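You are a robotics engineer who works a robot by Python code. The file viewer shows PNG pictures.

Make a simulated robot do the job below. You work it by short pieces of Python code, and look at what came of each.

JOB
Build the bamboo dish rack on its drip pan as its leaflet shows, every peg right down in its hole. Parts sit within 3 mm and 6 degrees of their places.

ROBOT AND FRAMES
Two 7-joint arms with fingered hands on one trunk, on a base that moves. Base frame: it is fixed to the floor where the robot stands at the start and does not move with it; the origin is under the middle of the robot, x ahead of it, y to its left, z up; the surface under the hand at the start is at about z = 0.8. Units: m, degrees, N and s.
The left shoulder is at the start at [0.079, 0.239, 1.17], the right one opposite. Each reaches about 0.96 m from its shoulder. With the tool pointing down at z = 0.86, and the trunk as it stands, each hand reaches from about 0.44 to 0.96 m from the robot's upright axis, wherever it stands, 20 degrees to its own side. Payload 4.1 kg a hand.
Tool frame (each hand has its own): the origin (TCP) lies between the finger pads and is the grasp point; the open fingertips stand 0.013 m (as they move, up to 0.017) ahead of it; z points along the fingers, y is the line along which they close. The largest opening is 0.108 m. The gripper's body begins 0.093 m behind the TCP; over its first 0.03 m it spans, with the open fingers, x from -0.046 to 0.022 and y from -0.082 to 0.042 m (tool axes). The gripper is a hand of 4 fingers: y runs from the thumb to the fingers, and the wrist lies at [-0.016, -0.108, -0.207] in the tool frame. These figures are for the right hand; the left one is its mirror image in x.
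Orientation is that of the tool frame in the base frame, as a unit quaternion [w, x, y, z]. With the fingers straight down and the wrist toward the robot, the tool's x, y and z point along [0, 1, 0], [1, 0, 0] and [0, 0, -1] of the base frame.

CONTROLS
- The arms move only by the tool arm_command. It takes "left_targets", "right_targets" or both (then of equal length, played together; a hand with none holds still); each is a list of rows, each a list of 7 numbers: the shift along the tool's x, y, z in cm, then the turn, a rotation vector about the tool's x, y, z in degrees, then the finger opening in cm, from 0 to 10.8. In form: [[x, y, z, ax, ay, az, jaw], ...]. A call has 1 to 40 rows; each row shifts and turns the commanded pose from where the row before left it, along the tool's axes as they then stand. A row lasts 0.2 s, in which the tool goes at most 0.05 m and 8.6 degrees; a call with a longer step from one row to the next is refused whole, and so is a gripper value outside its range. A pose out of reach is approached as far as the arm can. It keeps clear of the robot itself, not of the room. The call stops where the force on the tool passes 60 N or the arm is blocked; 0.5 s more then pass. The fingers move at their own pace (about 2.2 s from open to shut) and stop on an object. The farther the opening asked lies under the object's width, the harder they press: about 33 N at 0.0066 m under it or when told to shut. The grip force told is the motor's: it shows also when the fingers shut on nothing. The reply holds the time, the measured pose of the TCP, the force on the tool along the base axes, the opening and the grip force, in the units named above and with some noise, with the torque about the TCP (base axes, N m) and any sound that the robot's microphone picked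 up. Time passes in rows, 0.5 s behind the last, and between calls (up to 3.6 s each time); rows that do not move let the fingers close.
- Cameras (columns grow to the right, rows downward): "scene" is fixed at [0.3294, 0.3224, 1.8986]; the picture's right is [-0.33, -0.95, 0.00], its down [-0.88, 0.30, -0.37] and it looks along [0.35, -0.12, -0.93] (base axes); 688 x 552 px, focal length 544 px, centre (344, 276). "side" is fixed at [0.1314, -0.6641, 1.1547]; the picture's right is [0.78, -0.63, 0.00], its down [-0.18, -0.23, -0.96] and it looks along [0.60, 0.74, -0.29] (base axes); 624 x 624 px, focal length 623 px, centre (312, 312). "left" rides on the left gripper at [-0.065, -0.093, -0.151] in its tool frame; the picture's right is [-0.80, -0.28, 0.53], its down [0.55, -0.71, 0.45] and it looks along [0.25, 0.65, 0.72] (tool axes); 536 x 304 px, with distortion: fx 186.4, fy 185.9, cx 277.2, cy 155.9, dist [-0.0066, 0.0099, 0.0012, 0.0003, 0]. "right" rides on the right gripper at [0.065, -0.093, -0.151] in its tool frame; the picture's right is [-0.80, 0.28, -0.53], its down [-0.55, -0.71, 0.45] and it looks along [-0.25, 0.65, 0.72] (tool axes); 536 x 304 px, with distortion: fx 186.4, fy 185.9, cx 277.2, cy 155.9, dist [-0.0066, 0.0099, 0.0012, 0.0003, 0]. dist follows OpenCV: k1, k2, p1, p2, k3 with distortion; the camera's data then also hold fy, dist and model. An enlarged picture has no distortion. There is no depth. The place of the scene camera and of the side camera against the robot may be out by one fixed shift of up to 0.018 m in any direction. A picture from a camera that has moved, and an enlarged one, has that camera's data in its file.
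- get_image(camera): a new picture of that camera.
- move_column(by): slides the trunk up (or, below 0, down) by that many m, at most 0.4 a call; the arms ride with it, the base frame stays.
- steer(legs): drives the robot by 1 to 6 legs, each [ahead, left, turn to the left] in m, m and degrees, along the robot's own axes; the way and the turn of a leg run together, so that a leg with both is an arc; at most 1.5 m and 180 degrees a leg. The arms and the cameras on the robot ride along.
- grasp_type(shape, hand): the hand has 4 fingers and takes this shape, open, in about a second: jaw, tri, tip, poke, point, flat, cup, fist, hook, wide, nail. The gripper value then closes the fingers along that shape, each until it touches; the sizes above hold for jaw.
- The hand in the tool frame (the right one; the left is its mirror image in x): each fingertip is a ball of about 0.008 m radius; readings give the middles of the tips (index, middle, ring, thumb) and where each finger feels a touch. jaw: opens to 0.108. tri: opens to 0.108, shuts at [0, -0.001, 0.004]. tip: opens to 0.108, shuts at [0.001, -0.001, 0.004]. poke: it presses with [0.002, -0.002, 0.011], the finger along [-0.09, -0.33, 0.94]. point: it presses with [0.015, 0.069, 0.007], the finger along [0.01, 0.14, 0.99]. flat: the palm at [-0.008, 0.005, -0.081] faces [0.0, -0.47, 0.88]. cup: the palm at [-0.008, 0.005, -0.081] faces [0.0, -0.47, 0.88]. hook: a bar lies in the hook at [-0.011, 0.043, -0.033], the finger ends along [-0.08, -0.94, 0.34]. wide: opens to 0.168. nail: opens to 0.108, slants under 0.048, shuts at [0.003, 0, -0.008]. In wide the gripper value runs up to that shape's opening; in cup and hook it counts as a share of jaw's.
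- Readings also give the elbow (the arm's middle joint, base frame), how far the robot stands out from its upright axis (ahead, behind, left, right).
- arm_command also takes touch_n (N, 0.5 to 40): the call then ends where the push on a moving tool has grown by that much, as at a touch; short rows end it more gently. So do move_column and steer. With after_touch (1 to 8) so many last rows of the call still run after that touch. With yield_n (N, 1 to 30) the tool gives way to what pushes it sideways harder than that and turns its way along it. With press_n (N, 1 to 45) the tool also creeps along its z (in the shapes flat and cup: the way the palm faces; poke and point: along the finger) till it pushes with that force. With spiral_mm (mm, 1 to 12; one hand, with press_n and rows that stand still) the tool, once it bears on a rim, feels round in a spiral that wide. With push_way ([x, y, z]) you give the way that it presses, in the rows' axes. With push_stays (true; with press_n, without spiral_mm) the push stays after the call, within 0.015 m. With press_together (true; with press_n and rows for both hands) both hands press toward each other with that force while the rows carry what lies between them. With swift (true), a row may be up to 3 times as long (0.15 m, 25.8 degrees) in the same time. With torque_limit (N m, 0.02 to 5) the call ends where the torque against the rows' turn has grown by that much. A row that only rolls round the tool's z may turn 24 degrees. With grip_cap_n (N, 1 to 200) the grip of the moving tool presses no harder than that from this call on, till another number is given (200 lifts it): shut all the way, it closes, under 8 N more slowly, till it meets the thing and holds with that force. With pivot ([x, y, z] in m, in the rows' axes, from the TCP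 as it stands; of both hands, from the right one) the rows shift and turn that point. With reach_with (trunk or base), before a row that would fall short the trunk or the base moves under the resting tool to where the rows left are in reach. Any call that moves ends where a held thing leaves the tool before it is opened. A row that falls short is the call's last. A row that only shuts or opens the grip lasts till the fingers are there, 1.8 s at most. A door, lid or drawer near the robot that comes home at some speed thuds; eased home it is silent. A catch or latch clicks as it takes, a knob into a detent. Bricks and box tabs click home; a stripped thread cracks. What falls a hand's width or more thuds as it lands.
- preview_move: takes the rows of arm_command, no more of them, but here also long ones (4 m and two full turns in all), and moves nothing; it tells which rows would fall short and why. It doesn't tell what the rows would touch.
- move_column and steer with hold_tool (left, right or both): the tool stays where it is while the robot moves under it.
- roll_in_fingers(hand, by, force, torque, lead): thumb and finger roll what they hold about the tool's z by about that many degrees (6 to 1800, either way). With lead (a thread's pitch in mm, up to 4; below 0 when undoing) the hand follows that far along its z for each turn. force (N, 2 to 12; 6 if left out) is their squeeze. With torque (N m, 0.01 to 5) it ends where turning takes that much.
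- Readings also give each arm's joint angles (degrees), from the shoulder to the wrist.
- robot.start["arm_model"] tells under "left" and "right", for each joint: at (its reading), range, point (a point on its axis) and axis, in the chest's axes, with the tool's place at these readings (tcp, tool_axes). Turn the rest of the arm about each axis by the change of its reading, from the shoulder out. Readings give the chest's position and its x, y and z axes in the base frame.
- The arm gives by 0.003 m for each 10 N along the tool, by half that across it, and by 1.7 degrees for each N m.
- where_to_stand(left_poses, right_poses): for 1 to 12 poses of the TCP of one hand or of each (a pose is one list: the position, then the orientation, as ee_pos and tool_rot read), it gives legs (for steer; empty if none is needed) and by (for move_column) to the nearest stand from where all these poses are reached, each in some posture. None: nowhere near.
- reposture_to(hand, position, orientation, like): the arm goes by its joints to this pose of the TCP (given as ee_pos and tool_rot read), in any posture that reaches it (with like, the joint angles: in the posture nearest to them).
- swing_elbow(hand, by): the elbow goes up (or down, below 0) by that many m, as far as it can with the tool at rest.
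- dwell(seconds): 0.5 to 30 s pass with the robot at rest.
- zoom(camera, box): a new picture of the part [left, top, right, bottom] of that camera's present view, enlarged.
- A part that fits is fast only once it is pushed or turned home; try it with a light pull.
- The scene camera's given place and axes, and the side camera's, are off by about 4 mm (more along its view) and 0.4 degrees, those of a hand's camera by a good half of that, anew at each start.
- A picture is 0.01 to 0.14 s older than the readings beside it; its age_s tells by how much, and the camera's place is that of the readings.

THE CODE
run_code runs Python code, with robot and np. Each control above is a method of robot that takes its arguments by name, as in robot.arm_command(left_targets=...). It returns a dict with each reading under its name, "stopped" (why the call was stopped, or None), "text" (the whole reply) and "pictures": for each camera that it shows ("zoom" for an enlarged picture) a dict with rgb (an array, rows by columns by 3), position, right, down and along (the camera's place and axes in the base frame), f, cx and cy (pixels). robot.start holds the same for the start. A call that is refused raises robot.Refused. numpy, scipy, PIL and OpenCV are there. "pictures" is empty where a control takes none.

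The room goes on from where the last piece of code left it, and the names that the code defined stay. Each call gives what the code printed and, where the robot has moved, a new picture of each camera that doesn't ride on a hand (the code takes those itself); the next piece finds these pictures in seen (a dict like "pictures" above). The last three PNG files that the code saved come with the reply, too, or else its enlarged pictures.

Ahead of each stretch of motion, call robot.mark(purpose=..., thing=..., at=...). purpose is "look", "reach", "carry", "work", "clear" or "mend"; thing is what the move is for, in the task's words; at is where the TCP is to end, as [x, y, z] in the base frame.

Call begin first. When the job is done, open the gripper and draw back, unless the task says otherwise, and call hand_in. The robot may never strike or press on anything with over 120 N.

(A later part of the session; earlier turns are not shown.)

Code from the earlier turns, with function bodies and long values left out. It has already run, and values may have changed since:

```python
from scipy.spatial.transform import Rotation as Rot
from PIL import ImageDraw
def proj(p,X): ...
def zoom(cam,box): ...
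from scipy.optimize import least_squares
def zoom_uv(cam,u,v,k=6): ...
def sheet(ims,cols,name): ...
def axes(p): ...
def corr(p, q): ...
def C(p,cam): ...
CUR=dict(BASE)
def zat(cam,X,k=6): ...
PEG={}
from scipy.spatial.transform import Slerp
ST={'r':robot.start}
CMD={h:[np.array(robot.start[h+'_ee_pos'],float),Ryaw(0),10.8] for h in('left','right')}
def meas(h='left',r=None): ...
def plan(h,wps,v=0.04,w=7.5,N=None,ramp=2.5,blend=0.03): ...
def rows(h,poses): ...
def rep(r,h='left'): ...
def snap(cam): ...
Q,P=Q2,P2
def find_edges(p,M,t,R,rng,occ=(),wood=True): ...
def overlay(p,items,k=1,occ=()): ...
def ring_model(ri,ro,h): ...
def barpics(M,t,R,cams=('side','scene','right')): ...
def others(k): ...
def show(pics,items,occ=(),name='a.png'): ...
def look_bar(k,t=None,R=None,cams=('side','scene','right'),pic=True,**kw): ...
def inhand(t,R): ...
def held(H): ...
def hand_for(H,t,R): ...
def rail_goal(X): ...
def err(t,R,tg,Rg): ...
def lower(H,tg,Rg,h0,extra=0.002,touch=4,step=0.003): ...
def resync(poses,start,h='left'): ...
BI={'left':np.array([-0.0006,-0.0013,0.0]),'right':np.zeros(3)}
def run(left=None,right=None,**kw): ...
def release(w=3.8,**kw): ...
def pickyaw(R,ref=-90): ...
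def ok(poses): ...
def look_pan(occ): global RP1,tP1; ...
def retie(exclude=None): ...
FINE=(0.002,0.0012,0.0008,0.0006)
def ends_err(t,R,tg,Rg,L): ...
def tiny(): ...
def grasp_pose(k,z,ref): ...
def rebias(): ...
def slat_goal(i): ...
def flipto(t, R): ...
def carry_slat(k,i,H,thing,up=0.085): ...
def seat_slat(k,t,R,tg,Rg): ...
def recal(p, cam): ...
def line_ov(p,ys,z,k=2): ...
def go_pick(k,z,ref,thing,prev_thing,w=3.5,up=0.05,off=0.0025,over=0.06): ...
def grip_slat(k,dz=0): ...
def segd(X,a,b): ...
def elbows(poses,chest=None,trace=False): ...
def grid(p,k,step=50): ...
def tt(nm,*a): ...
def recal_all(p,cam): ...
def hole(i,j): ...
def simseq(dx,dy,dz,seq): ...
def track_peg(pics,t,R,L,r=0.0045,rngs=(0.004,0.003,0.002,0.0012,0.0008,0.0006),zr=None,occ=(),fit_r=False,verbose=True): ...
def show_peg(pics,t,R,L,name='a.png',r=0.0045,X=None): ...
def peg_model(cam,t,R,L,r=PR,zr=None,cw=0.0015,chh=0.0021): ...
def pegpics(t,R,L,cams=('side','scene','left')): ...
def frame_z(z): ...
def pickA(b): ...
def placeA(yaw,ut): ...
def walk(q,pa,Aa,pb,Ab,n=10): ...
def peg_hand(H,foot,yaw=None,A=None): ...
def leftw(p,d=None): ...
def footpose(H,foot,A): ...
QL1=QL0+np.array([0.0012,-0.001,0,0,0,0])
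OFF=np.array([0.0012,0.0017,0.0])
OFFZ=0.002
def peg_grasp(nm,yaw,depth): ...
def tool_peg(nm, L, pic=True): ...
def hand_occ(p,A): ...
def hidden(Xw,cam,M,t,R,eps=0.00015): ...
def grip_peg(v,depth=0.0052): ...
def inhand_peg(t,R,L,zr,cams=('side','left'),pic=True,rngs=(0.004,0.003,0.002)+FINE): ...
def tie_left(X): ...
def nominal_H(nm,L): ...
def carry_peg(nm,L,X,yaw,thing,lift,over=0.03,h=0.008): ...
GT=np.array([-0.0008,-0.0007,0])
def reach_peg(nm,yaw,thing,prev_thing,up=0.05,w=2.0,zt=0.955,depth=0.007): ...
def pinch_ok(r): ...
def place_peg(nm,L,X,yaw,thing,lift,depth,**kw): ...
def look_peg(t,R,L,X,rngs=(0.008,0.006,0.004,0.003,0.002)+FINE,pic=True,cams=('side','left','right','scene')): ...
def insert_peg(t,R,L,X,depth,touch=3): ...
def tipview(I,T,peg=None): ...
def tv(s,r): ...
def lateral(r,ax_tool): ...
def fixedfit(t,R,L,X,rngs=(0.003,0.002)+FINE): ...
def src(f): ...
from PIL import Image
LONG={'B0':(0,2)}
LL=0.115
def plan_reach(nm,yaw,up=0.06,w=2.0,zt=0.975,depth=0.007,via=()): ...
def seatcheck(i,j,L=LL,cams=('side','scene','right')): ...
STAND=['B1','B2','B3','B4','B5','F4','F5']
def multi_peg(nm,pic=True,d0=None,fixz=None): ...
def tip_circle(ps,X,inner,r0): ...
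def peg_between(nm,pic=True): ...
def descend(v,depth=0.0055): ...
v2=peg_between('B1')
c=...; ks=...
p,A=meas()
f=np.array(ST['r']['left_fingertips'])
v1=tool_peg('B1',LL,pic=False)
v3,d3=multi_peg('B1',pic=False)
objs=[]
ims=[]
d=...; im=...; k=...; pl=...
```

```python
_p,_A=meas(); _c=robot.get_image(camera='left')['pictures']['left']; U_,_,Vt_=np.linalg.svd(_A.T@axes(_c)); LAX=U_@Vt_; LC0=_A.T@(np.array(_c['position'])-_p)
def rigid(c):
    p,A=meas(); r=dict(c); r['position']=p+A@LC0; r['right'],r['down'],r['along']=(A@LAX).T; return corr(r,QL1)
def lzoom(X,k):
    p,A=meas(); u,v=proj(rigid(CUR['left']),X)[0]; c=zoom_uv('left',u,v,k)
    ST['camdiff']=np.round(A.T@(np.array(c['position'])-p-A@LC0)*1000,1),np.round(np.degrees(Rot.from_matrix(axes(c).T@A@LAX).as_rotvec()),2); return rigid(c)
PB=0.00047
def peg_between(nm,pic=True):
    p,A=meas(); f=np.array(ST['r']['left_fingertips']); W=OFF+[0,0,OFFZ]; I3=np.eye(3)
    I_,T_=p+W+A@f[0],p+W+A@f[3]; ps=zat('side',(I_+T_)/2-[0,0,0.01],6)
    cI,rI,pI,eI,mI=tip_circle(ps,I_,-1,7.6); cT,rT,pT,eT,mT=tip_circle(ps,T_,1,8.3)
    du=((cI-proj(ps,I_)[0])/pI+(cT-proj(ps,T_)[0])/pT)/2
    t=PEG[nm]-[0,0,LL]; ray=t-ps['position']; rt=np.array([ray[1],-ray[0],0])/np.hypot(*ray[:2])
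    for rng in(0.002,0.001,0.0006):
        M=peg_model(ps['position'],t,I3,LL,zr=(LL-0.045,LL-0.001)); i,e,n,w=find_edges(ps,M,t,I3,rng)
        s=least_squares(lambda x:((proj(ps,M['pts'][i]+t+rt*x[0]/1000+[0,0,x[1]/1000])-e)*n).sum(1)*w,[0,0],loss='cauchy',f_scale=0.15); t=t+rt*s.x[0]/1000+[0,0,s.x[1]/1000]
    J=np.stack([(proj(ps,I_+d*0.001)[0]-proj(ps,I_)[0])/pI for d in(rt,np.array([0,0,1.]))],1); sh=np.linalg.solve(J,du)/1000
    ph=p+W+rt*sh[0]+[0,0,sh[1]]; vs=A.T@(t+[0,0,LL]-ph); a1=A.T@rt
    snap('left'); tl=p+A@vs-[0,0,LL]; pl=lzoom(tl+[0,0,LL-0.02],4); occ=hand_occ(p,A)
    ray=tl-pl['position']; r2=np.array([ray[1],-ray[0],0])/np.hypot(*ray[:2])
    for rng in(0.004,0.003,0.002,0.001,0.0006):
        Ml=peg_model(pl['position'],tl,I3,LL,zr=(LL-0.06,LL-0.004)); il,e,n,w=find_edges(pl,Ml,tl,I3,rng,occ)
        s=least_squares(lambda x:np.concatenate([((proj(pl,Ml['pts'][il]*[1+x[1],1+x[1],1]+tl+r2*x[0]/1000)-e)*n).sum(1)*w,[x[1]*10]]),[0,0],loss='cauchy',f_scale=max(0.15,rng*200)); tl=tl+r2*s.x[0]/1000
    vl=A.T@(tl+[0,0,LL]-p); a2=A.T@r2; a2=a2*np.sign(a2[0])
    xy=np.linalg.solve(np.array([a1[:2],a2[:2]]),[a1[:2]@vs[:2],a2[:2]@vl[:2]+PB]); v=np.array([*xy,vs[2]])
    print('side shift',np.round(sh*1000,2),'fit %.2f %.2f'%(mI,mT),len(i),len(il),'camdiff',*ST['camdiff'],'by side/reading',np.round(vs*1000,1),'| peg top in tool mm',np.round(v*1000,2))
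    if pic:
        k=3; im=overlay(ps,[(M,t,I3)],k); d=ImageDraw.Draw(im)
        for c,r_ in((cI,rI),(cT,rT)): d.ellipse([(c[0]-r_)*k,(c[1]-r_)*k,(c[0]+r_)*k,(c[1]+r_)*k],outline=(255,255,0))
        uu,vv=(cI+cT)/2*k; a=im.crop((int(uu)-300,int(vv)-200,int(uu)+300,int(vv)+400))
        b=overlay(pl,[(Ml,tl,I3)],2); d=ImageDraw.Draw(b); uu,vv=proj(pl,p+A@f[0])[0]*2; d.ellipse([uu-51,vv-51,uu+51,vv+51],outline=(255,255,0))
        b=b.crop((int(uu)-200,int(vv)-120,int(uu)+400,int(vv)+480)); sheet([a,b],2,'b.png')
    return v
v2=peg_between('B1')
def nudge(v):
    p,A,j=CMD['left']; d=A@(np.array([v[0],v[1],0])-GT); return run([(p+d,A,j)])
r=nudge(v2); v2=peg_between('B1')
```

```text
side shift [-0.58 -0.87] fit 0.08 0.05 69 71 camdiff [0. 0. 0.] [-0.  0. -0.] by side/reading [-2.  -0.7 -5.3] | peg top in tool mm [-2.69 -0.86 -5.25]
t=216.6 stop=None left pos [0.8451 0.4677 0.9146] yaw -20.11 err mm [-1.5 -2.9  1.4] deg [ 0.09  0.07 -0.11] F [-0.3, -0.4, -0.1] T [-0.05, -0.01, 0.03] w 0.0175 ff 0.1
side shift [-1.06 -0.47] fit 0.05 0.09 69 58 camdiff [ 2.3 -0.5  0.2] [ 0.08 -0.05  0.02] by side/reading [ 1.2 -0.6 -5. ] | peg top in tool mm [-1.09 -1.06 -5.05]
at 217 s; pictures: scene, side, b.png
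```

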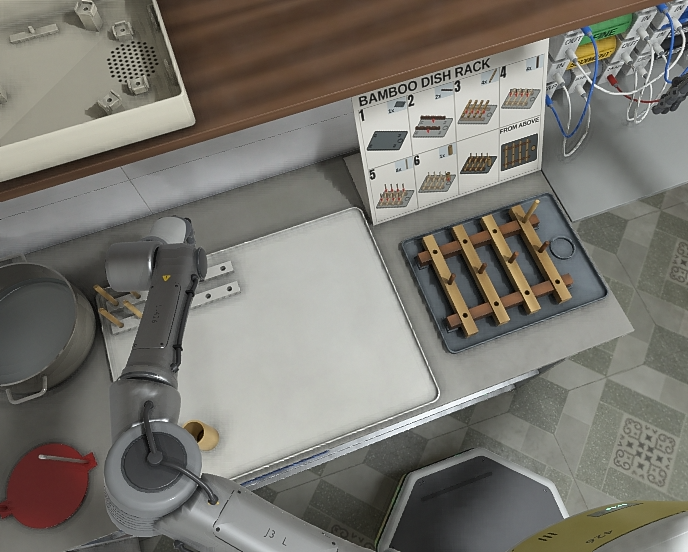

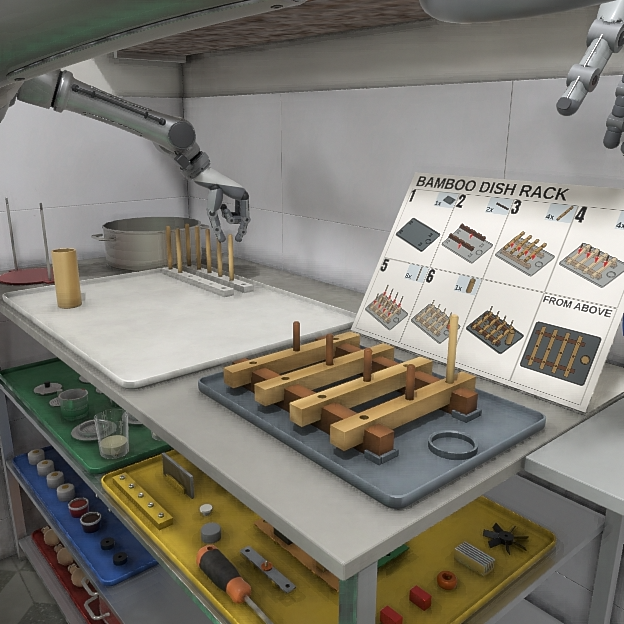

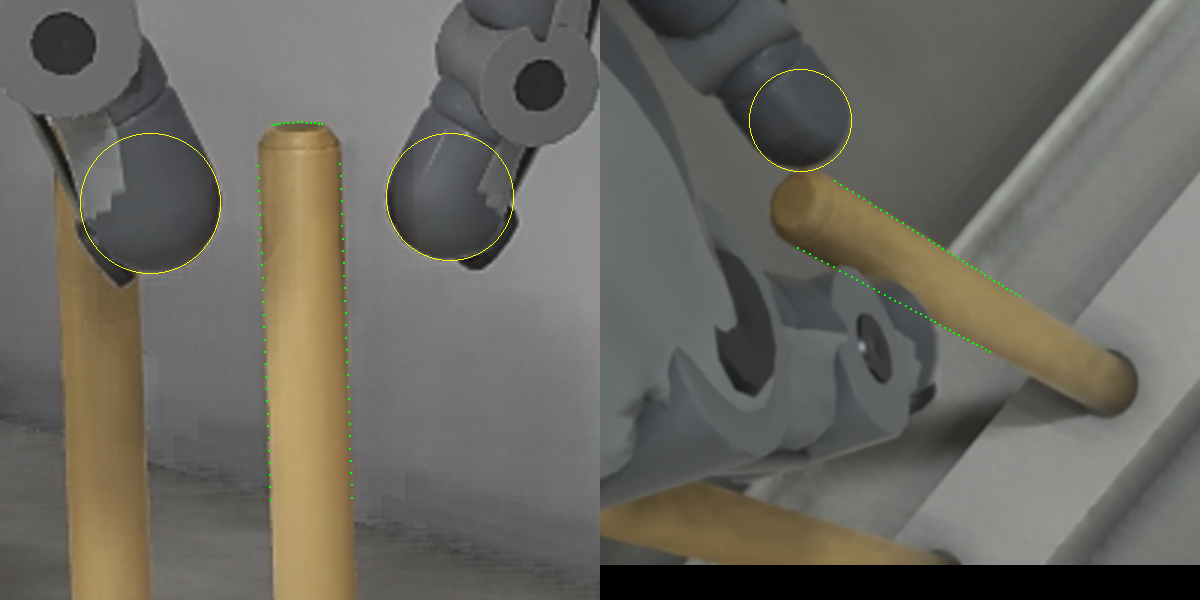

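```python
def shut(cap=4):
    p,A,_=CMD['left']; r=run([(p,A,0.0)],grip_cap_n=cap); tc=r.get('left_touch'); print(r['left_fingertips'],tc)
    if tc and tc[0] is not None and tc[3] is not None: c=(np.array(tc[0])+np.array(tc[3]))/2; print('mean touch mm',np.round(c*1000,2)); return c
c=shut()
```

```text
t=217.9 stop=None left pos [0.8451 0.4678 0.9148] yaw -20.11 err mm [-1.5 -2.8  1.6] deg [ 0.09  0.07 -0.11] F [-0.2, -0.3, -0.3] T [-0.02, 0.0, 0.0] w 0.0035 ff 3.7
   | left_mean force: [0.02, -0.07, -0.08]
   | left_touch: [[-0.0013, 0.0028, 0.0047], -, -, [-0.0003, -0.0057, 0.0034]]
   | right_mean force: [0.02, -0.02, 0.04]
[[-0.0007, 0.0091, 0.0048], [0.0086, -0.0037, -0.0555], [0.0272, -0.0069, -0.0638], [0.0003, -0.013, 0.0028]] [[-0.0013, 0.0028, 0.0047], None, None, [-0.0003, -0.0057, 0.0034]]
mean touch mm [-0.8  -1.45  4.05]
at 218 s; pictures: scene, side
```

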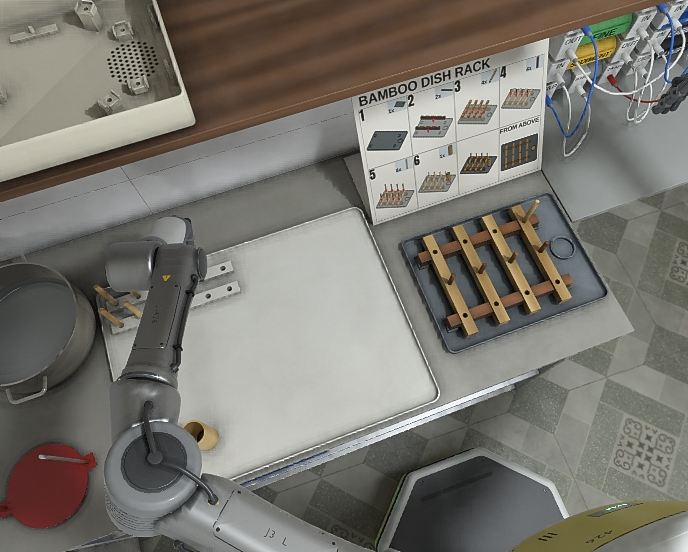

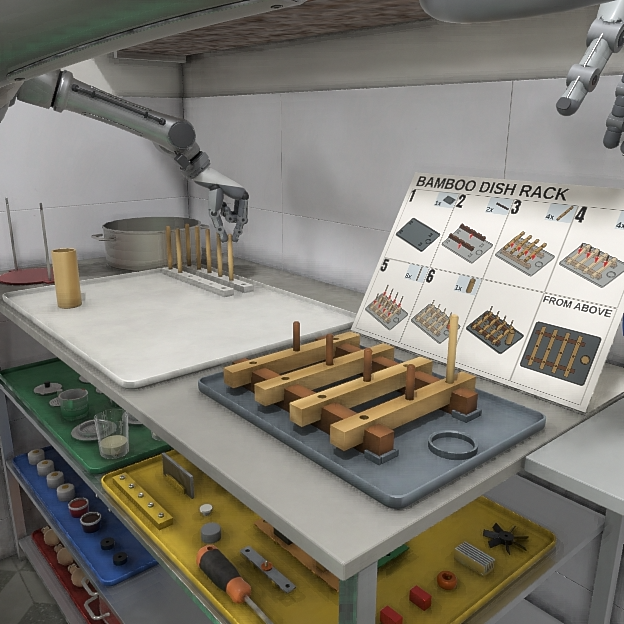

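```python
BR=np.zeros(3)
def touchx(r=None):
    tc=(r or ST['r']).get('left_touch')
    if tc and tc[0] is not None and tc[3] is not None: return (np.array(tc[0])+np.array(tc[3]))/2
def carry_long(nm,v,X,yaw,via=(),lift=0.068,h=0.008,over=0.024):
    p0,A0,_=CMD['left']; p0=p0.copy(); c=touchx()
    H=(A0.T@(PEG[nm]-[0,0,LL]-p0)+[0,c[1]-v[1],0],np.diag([1.,-1,-1]))
    ph,Ah=peg_hand(H,X+[0,0,h]-BR,yaw)
    pl_=plan('left',[(p0+[0,0,0.02],A0,0,0.0),(p0+[0,0,lift],A0,0,lift-0.03)]+list(via)+[(ph+[0,0,over],Ah,0,over-0.005),(ph,Ah,0)],v=0.04,ramp=3.5)
    assert elbows(pl_)>0.09 and ok(pl_)
    robot.mark(purpose='carry',thing='long peg',at=[float(x) for x in ph-[0,0,h+0.028]])
    r=run(pl_); print(r['left_elbow'],r['left_fingertips'],'touch',touchx()); assert not r['stopped']
    t,R=held(H); return look_peg(t+BR,R,LL,X)
X=hole(1,2)
t,R=carry_long('B1',v2,X,-30)
```

```text
elbow least clear of counter 0.412 [0.4239 0.5204 1.2322] arm axis to cup 0.272 last [0.5298 0.2251 1.2619] q [101.  21. -99.  90.  63. -48.  77.] maxerr 0.0
22 every row is in reach
t=223.4 stop=None left pos [ 0.7278 -0.1548  0.9582] yaw -29.90 err mm [-1.6 -2.6 -0.4] deg [-0.11  0.2   0.1 ] F [-1.5, 0.1, 0.3] T [-0.01, 0.01, 0.05] w 0.0042 ff 4.0
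   | left_touch: [[-0.0016, 0.003, 0.0053], -, -, [-0.0007, -0.0068, 0.0031]]
[0.5295, 0.2203, 1.2747] [[-0.0006, 0.0078, 0.005], [0.0093, -0.0038, -0.059], [0.0265, -0.0058, -0.0672], [0.0003, -0.013, 0.0028]] touch [-0.0011 -0.0019  0.0042]
camfit left [-2.0486  2.6437  2.7032] [-0.1002  0.1856 -0.2281] med 0.11110712189909701 871
camfit right [-2.0313 -0.615   1.2917] [-0.1439 -0.0581 -0.1274] med 0.07384898143578648 2686
peg foot [ 0.7261 -0.1514  0.8516] top [ 0.729  -0.1515  0.9665] lean deg [ 1.4  -0.03] r 4.85 [(153, 0.05), (144, 0.1)]
peg foot [ 0.7261 -0.1515  0.8517] top [ 0.7288 -0.1515  0.9666] lean deg [ 1.32 -0.01] r 4.85 [(154, 0.06), (145, 0.1), (147, 0.11), (81, 0.06)]
foot err mm [-1.68 -0.44  8.6 ]
at 223 s; pictures: scene, side, a.png
```

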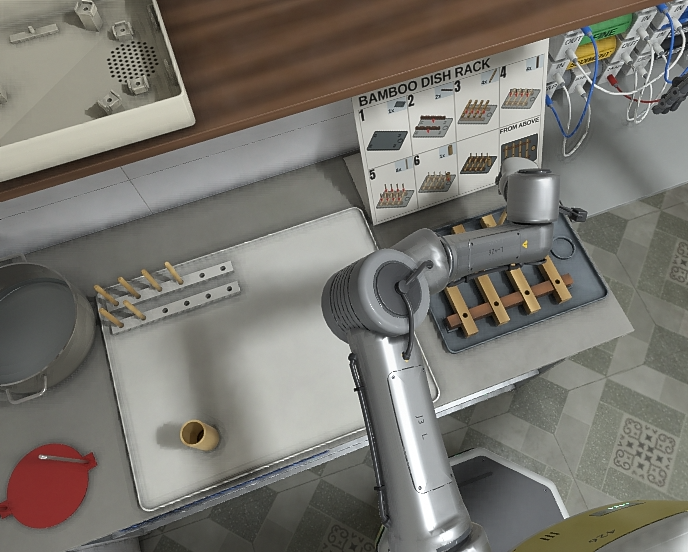

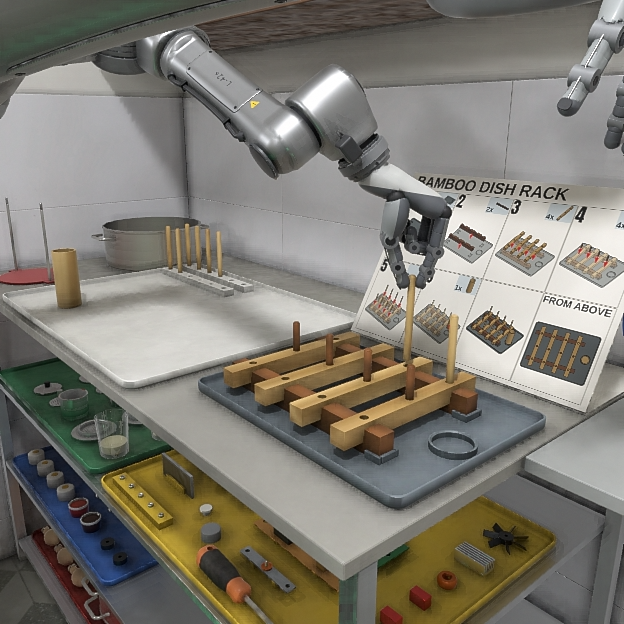

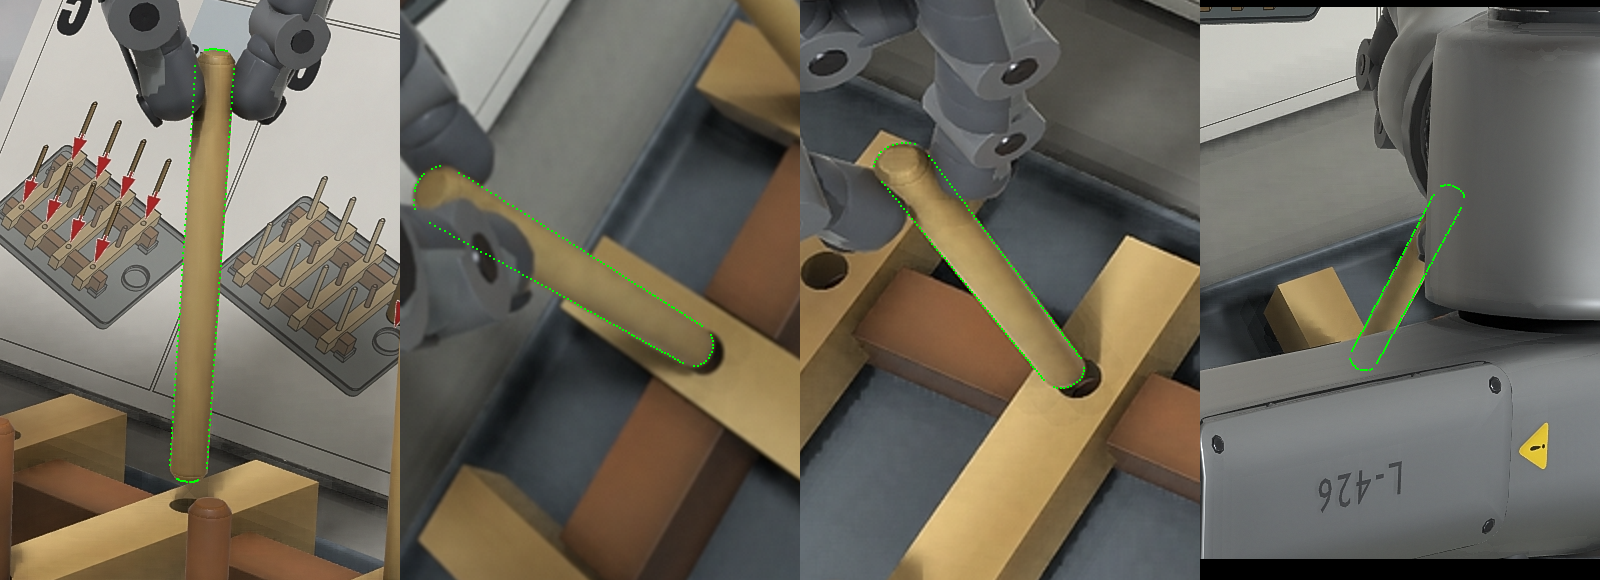

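```python
def insert_long(t,R,X,depth=0.028,touch=2.5):
    H=inhand(t,R); A0=CMD['left'][1]; _,Ah=peg_hand(H,X,A=A0); h=t[2]-X[2]
    mid=Slerp([0,1],Rot.from_matrix([A0,Ah]))(0.6).as_matrix()
    ps=[footpose(H,X+(t-X)*[0.4,0.4,0.8],mid),footpose(H,X+[0,0,max(0.5*h,0.004)],Ah)]
    zs=[0.002]+list(np.linspace(-0.002,-depth+0.002,6))+[-depth-0.0002,-depth-0.0015]
    r=run(ps+[footpose(H,X+[0,0,z],Ah) for z in zs],touch_n=touch); print(r['left_fingertips'],'touch',touchx())
    p,A=meas(); t=X-[0,0,depth]; t[2]+=max(0,(p[2]-BI['left'][2])-(X[2]-depth-(Ah@H[0])[2])-0.001)
    return look_peg(t,np.eye(3),LL,X,rngs=(0.004,0.003,0.002)+FINE)
t,R=insert_long(t,R,X)
```

```text
t=226.1 stop=None left pos [ 0.7276 -0.1533  0.9228] yaw -30.01 err mm [-1.1 -1.6  2.3] deg [0.24 0.   0.  ] F [0.6, 0.2, 2.6] T [-0.01, -0.02, 0.0] w 0.0043 ff 3.8
   | left_touch: [[-0.0011, 0.0027, 0.0048], -, -, [-0.0003, -0.0064, 0.0036]]
[[-0.0006, 0.0078, 0.005], [0.0093, -0.0038, -0.059], [0.0265, -0.0058, -0.0672], [0.0003, -0.013, 0.0028]] touch [-0.0007 -0.0019  0.0042]
camfit left [1.476  1.4728 0.6108] [ 0.0073  0.0192 -0.071 ] med 0.09689260139313287 779
camfit right [-1.9443 -0.6971  1.2508] [-0.1546 -0.0679 -0.1379] med 0.07128108600969363 2517
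peg foot [ 0.7271 -0.1515  0.815 ] top [ 0.7278 -0.1504  0.93  ] lean deg [0.36 0.56] r 4.85 [(106, 0.04), (93, 0.1)]
peg foot [ 0.7278 -0.151   0.815 ] top [ 0.7278 -0.1505  0.93  ] lean deg [-0.02  0.25] r 4.85 [(106, 0.04), (95, 0.21), (97, 0.08), (55, 0.04)]
foot err mm [  0.02   0.12 -28.07]
at 226 s; pictures: scene, side, a.png
```

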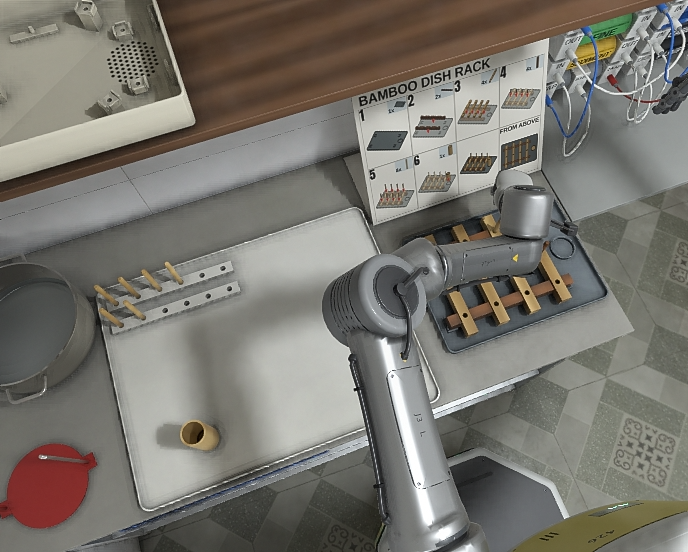

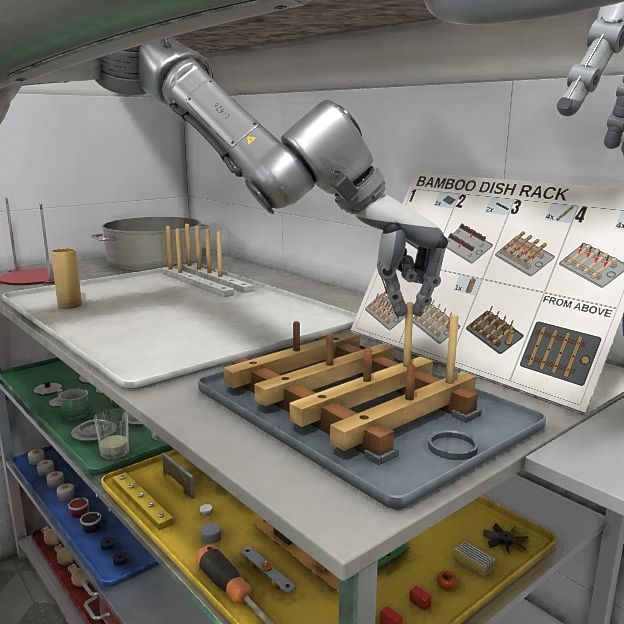

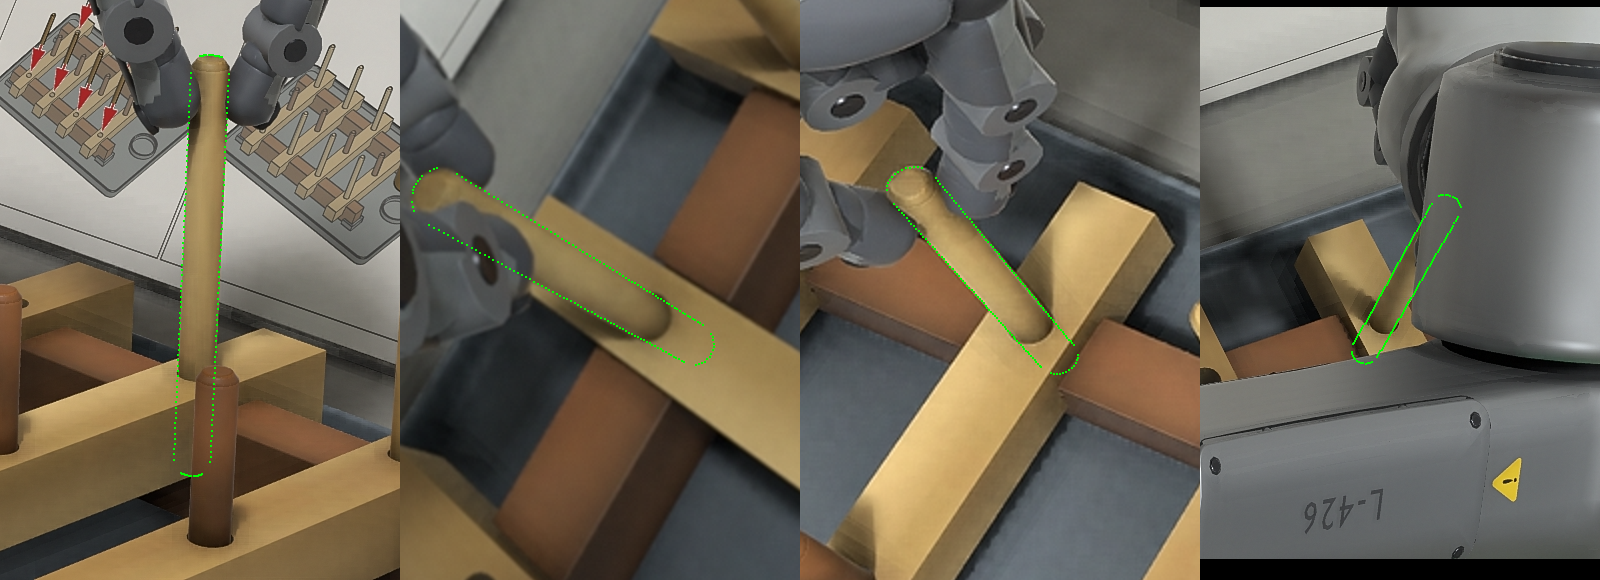

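```python
LONG['B1']=(1,2); STAND.remove('B1'); PRE=np.array([0.0025,-0.0005,0.0015]); GT=np.array([-0.001,-0.001,0])
def fetch(nm,yaw,via=(),up=0.05):
    pl_,g=plan_reach(nm,yaw,up=up,via=via); j=CMD['left'][2]; CMD['left'][2]=2.0
    assert elbows(pl_)>0.09 and ok(pl_); CMD['left'][2]=j
    robot.mark(purpose='clear',thing='long peg',at=[float(x) for x in CMD['left'][0]+[0,0,up]]); release(2.0)
    robot.mark(purpose='reach',thing='long peg',at=[float(x) for x in g])
    r=run(pl_); print(r['left_elbow']); assert not r['stopped']
    v=peg_between(nm); assert abs(v[0])<0.007 and abs(v[1])<0.008 and 0.012<v[2]<0.025
    r=descend(v); assert not r['stopped']
    return peg_between(nm)
v2=fetch('B2',-10)
```

```text
elbow least clear of counter 0.424 [0.416  0.524  1.2437] arm axis to cup 0.284 last [0.416  0.524  1.2437] q [  85.   68. -102.   68.  108.  -33.    3.] maxerr 0.0
22 every row is in reach
t=227.6 stop=None left pos [ 0.7279 -0.1532  0.9204] yaw -30.01 err mm [-0.8 -1.5 -0.1] deg [0.24 0.   0.  ] F [1.2, -0.4, 0.3] T [0.03, -0.04, 0.04] w 0.0189 ff 0.1
   | left_mean force: [-0.04, 0.16, 0.63]
   | right_mean force: [0.04, 0.0, 0.2]
t=232.5 stop=None left pos [0.8462 0.5174 0.9387] yaw -9.98 err mm [-1.4  0.3  0.9] deg [ 0.07 -0.09  0.02] F [-0.2, 1.0, -0.2] T [-0.02, 0.02, 0.01] w 0.0188 ff 0.0
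[0.4125, 0.5291, 1.2528]
side shift [-0.06 -0.42] fit 0.04 0.07 69 75 camdiff [-0.2 -0.5 -0.9] [-0.03 -0.15 -0.12] by side/reading [-2.9 -2.9 19. ] | peg top in tool mm [-4.25 -3.45 19.04]
t=234.2 stop=None left pos [0.8433 0.5121 0.9148] yaw -9.98 err mm [-1.3 -2.2  1.6] deg [ 0.07 -0.09  0.02] F [0.0, -0.3, 0.2] T [-0.01, 0.0, 0.02] w 0.0188 ff 0.0
side shift [ 0.26 -2.05] fit 0.05 0.03 69 53 camdiff [ 0.6 -0.1  0.9] [ 0.07 -0.09 -0.16] by side/reading [ 3.  -1.3 -6.5] | peg top in tool mm [ 0.96 -2.03 -6.49]
at 234 s; pictures: scene, side, b.png
```

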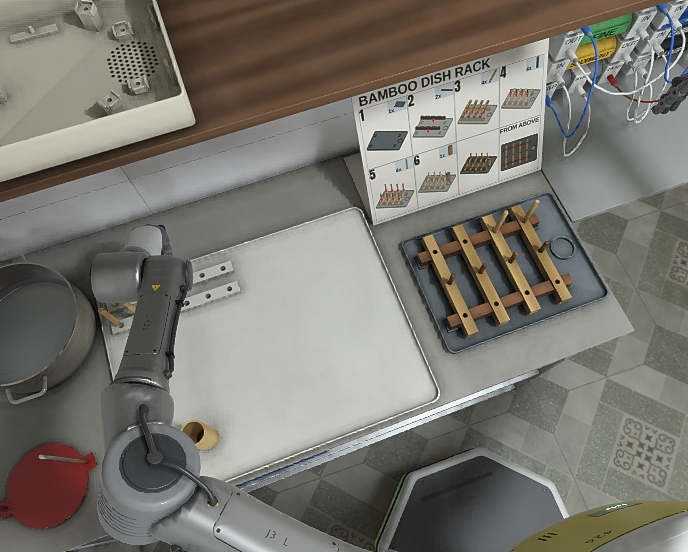

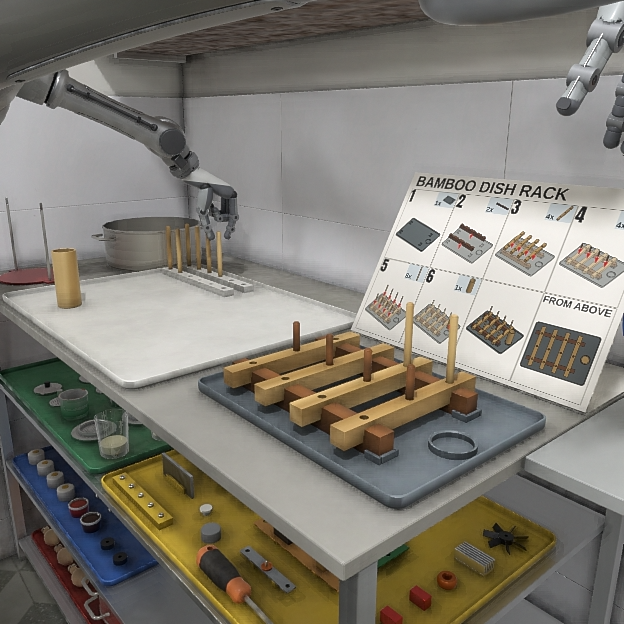

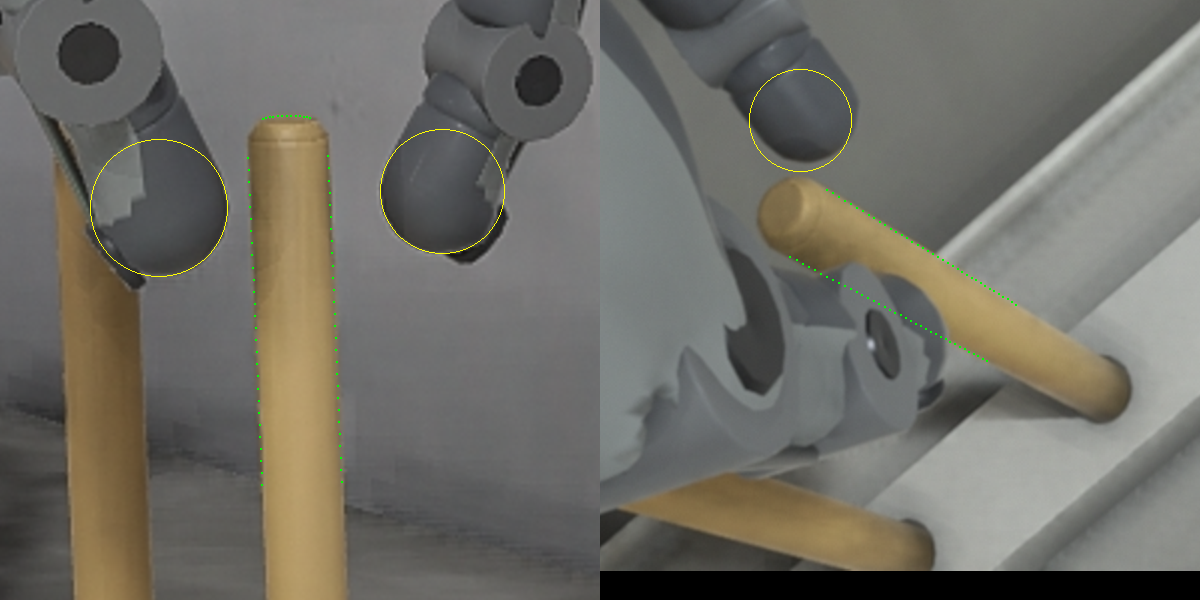

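```python
print(ST['r']['left_fingertips'])
FT=np.array([[-0.0009,0.0176,0.0039],[0.0091,-0.0039,-0.051],[0.0273,-0.007,-0.0601],[0.0005,-0.0193,0.0029]])
exec(src(peg_between).replace("f=np.array(ST['r']['left_fingertips'])","f=FT"))
v2=peg_between('B2')
```

```text
[[0.0003, 0.018, 0.0035], [0.0087, -0.004, -0.0509], [0.0272, -0.0082, -0.0601], [0.0014, -0.0193, 0.0024]]
side shift [ 0.08 -1.43] fit 0.05 0.02 69 53 camdiff [ 0.6 -0.1  0.9] [ 0.07 -0.09 -0.16] by side/reading [ 2.9 -1.1 -5.9] | peg top in tool mm [ 1.15 -1.77 -5.86]
at 234 s; pictures: b.png
```

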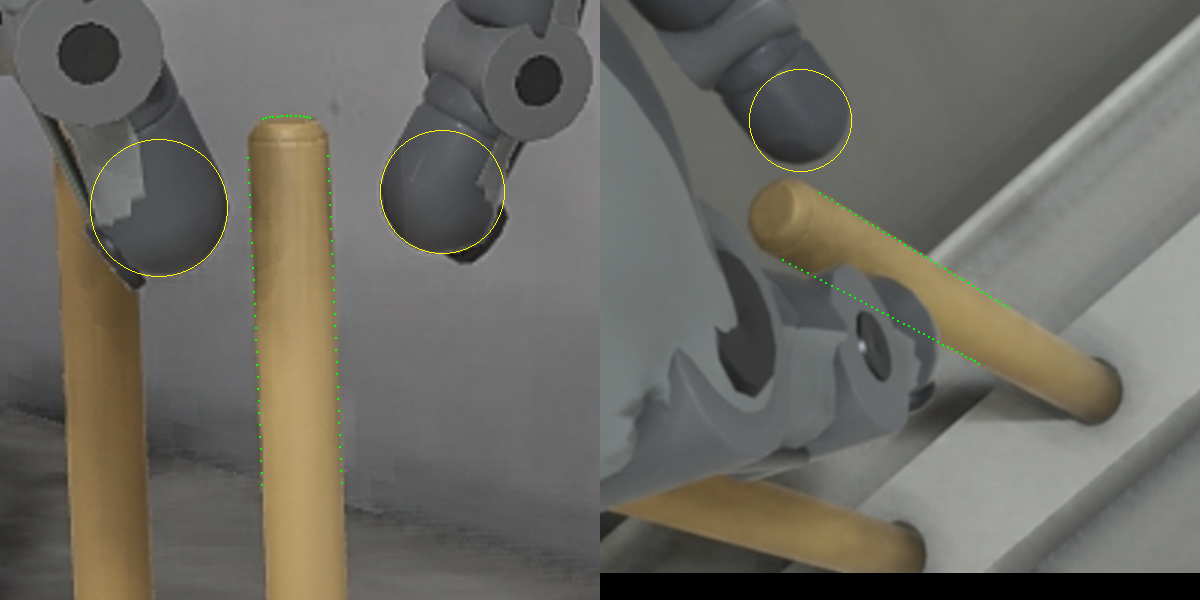

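```python
r=nudge(v2); v2=peg_between('B2')
if abs(v2[0]-GT[0])<0.0007: c=shut()
```

```text
t=234.7 stop=None left pos [0.8422 0.5143 0.9135] yaw -9.98 err mm [-2.1 -2.3  0.3] deg [ 0.07 -0.09  0.02] F [0.1, -0.3, 0.4] T [0.0, -0.01, 0.02] w 0.0188 ff 0.0
side shift [-0.13  0.01] fit 0.05 0.07 69 62 camdiff [1.  0.1 1. ] [ 0.13 -0.06 -0.09] by side/reading [ 0.8  0.6 -5.7] | peg top in tool mm [-1.09 -0.17 -5.73]
t=235.8 stop=None left pos [0.8424 0.5141 0.9134] yaw -9.98 err mm [-1.9 -2.5  0.2] deg [0.09 0.07 0.02] F [-0.4, -0.1, 0.6] T [-0.01, 0.03, 0.01] w 0.0042 ff 3.8
   | left_mean force: [0.07, -0.27, 0.29]
   | left_touch: [[0.0, 0.0034, 0.0047], -, -, [-0.0001, -0.006, 0.0032]]
   | right_mean force: [-0.14, 0.06, 0.16]
[[-0.0008, 0.01, 0.0049], [0.0087, -0.0038, -0.0546], [0.0276, -0.0075, -0.0613], [0.0004, -0.0123, 0.0025]] [[0.0, 0.0034, 0.0047], None, None, [-0.0001, -0.006, 0.0032]]
mean touch mm [-0.05 -1.3   3.95]
at 236 s; pictures: scene, side, b.png
```

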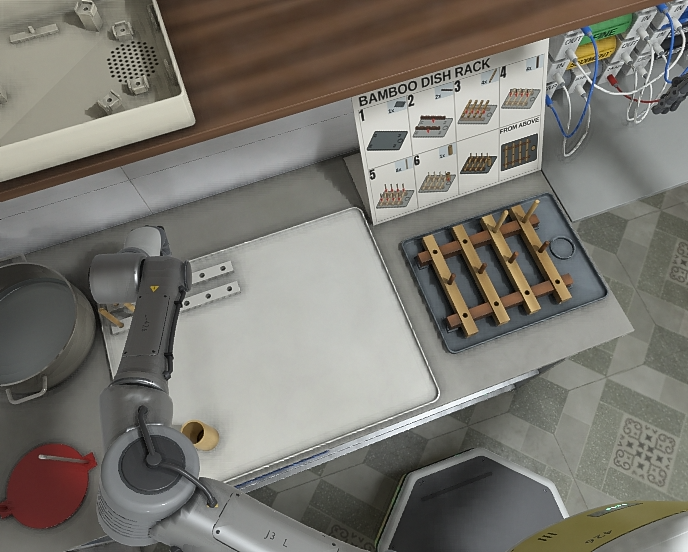

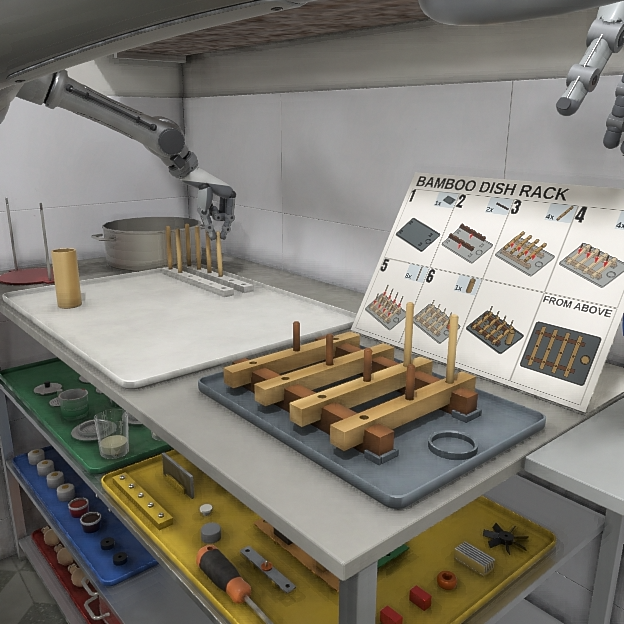

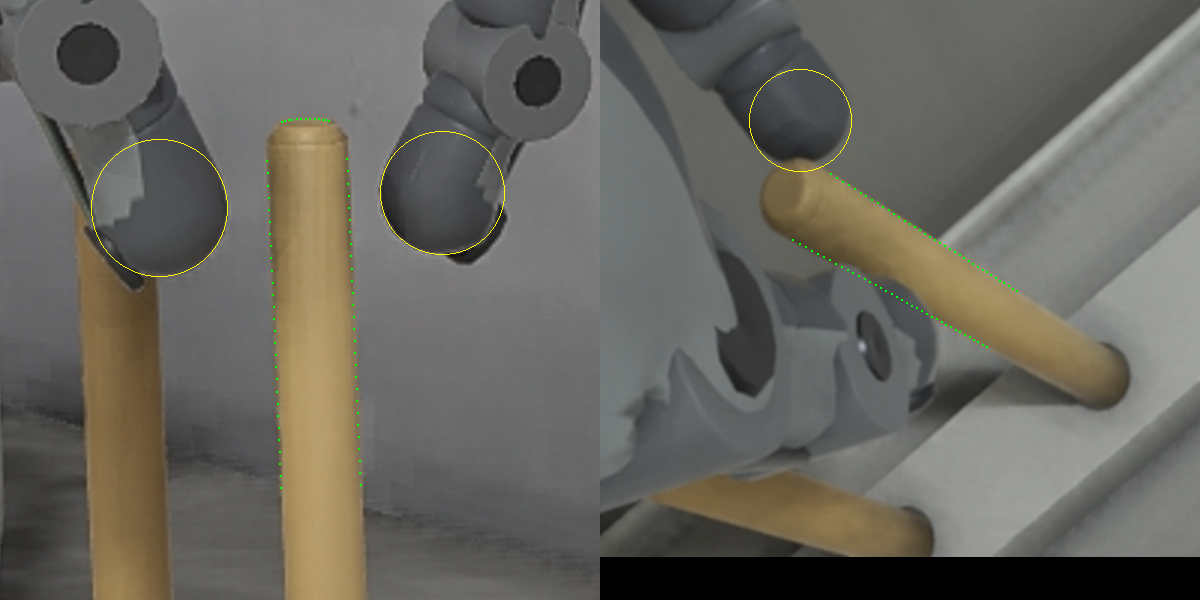

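```python
def pinch_x(v,y=-0.0015,pic=True):
    p,A=meas(); I3=np.eye(3); snap('left'); tl=p+A@np.array([-0.001,y,v[2]])-[0,0,LL]; pl=lzoom(p+A@np.array([0,0,0.012]),5); occ=hand_occ(p,A); R=I3
    ray=tl-pl['position']; r2=np.array([ray[1],-ray[0],0])/np.hypot(*ray[:2]); ax=np.cross([0,0,1.],r2); top=tl+[0,0,LL]; lean=0
    def pose(x):
        R=Rot.from_rotvec(ax*(lean+x[1]*0.01)).as_matrix(); return top+r2*x[0]/1000-R[:,2]*LL,R
    for rng in(0.002,0.001,0.0006):
        tl,R=pose([0,0]); Ml=peg_model(pl['position'],tl,R,LL,zr=(LL-0.07,LL)); Ml['pts']=Ml['pts'][:-13]; Ml['tan']=Ml['tan'][:-13]; il,e,n,w=find_edges(pl,Ml,tl,R,rng,occ)
        s=least_squares(lambda x:np.concatenate([((proj(pl,Ml['pts'][il]@pose(x)[1].T+pose(x)[0])-e)*n).sum(1)*w,[x[1]*0.1]]),[0,0],loss='cauchy',f_scale=0.15); top=top+r2*s.x[0]/1000; lean+=s.x[1]*0.01
    tl,R=pose([0,0]); q=A.T@(top-R[:,2]*0.0095-p); a2=A.T@r2; a2*=np.sign(a2[0]); x=(a2[:2]@q[:2]+PB-a2[1]*y)/a2[0]
    print('pinched peg x in tool mm %.2f, lean %.2f deg'%(x*1000,np.degrees(lean)),len(il))
    if pic: overlay(pl,[(Ml,tl,R)],2).save('b.png')
    return x
pinch_x(v2)
```

```text
pinched peg x in tool mm -0.57, lean -1.06 deg 68
at 236 s; pictures: b.png
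```

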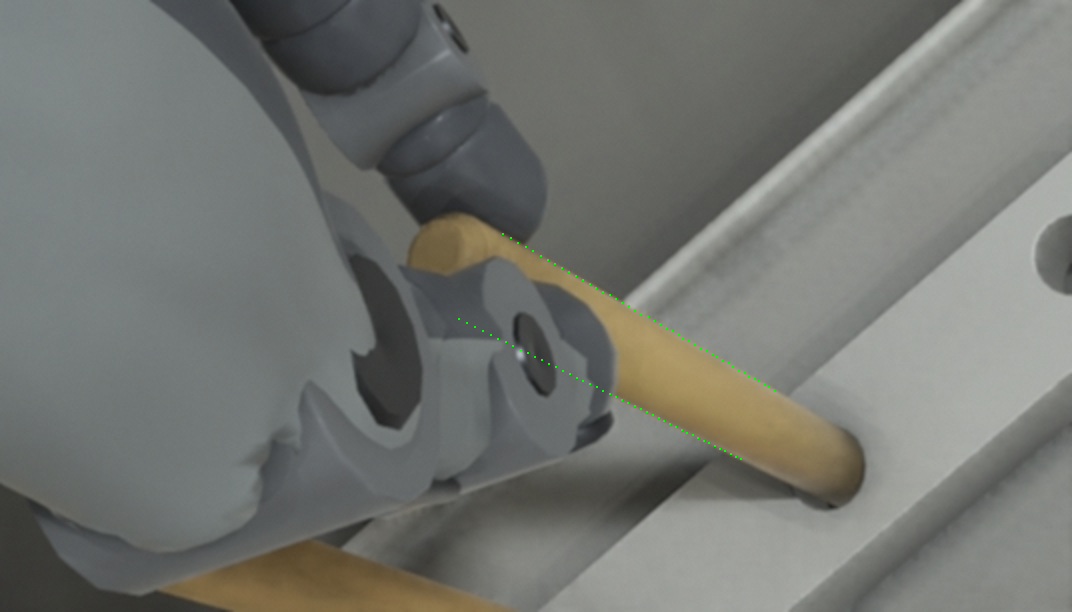

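```python
def place_long(nm,v,ij,yaw,via=()):
    X=hole(*ij); t,R=carry_long(nm,v,X,yaw,via)
    if np.linalg.norm((t-X)[:2])<0.008 and np.hypot(*R[:2,2])<np.radians(6) and 0.003<t[2]-X[2]<0.014:
        t,R=insert_long(t,R,X); pinch_x(v,pic=False)
        if t[2]-X[2]<-0.026: LONG[nm]=ij; STAND.remove(nm)
    return t,R
t,R=place_long('B2',v2,(2,2),-28)
```

```text
elbow least clear of counter 0.422 [0.4185 0.5235 1.2423] arm axis to cup 0.273 last [0.5245 0.2849 1.281 ] q [ 102.   31. -103.  100.   59.  -46.   82.] maxerr 0.0
21 every row is in reach
t=241.3 stop=None left pos [ 0.7253 -0.0841  0.9593] yaw -27.84 err mm [-2.5 -2.2  1.2] deg [-0.12  0.2   0.16] F [0.0, -0.2, 0.2] T [0.0, 0.0, -0.01] w 0.0001 ff 3.2
   | left_touch: [[0.0001, 0.0041, 0.0046], -, -, [0.0009, -0.0056, 0.0041]]
[0.5213, 0.2811, 1.2936] [[-0.0007, 0.009, 0.0049], [0.009, -0.0037, -0.0581], [0.0268, -0.007, -0.066], [0.0001, -0.0131, 0.0035]] touch [ 0.0005 -0.0007  0.0043]
camfit left [-1.1013  1.2636  1.6996] [-0.0363  0.2684 -0.0503] med 0.09274556088549396 1057
camfit right [-2.0143 -0.4761  1.1755] [-0.1325 -0.0597 -0.1265] med 0.07351121808557164 2831
peg foot [ 0.7227 -0.0768  0.8512] top [ 0.7273 -0.0803  0.966 ] lean deg [ 2.25 -1.76] r 4.85 [(155, 0.04), (131, 0.14)]
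peg foot [ 0.7228 -0.0768  0.8512] top [ 0.7273 -0.0803  0.9661] lean deg [ 2.24 -1.77] r 4.85 [(155, 0.04), (133, 0.19), (148, 0.13), (23, 0.11)]
foot err mm [-3.74  4.32  8.08]
t=244.4 stop=stopped in row 11 (left hand): the held thing left the tool; the commanded pose is now the measured one left pos [ 0.7262 -0.0848  0.9239] yaw -27.83 err mm [-1.1 -1.9  3.2] deg [0.13 0.06 0.17] F [-0.1, -0.6, 0.2] T [0.05, -0.02, -0.02] w 0.0001 ff 3.0
[[-0.0016, 0.0039, 0.0044], [0.009, -0.0037, -0.0581], [0.0268, -0.007, -0.066], [-0.0013, -0.0082, 0.0034]] touch None
camfit left [1.5192 1.7029 0.6499] [-0.0536  0.0647 -0.0518] med 0.08975720617506404 839
camfit right [-1.9795 -0.6804  1.2725] [-0.1495 -0.0594 -0.1332] med 0.07540407179575975 2722
peg foot [ 0.7251 -0.0826  0.8154] top [ 0.733  -0.0738  0.9298] lean deg [3.91 4.37] r 4.85 [(89, 0.04), (60, 0.2)]
peg foot [ 0.7255 -0.0823  0.8154] top [ 0.7326 -0.0741  0.9299] lean deg [3.52 4.09] r 4.85 [(90, 0.05), (60, 0.22), (75, 0.11), (0, None)]
foot err mm [ -1.01  -1.23 -27.74]
pinched peg x in tool mm -0.48, lean 0.37 deg 29
at 244 s; pictures: scene, side, a.png
```

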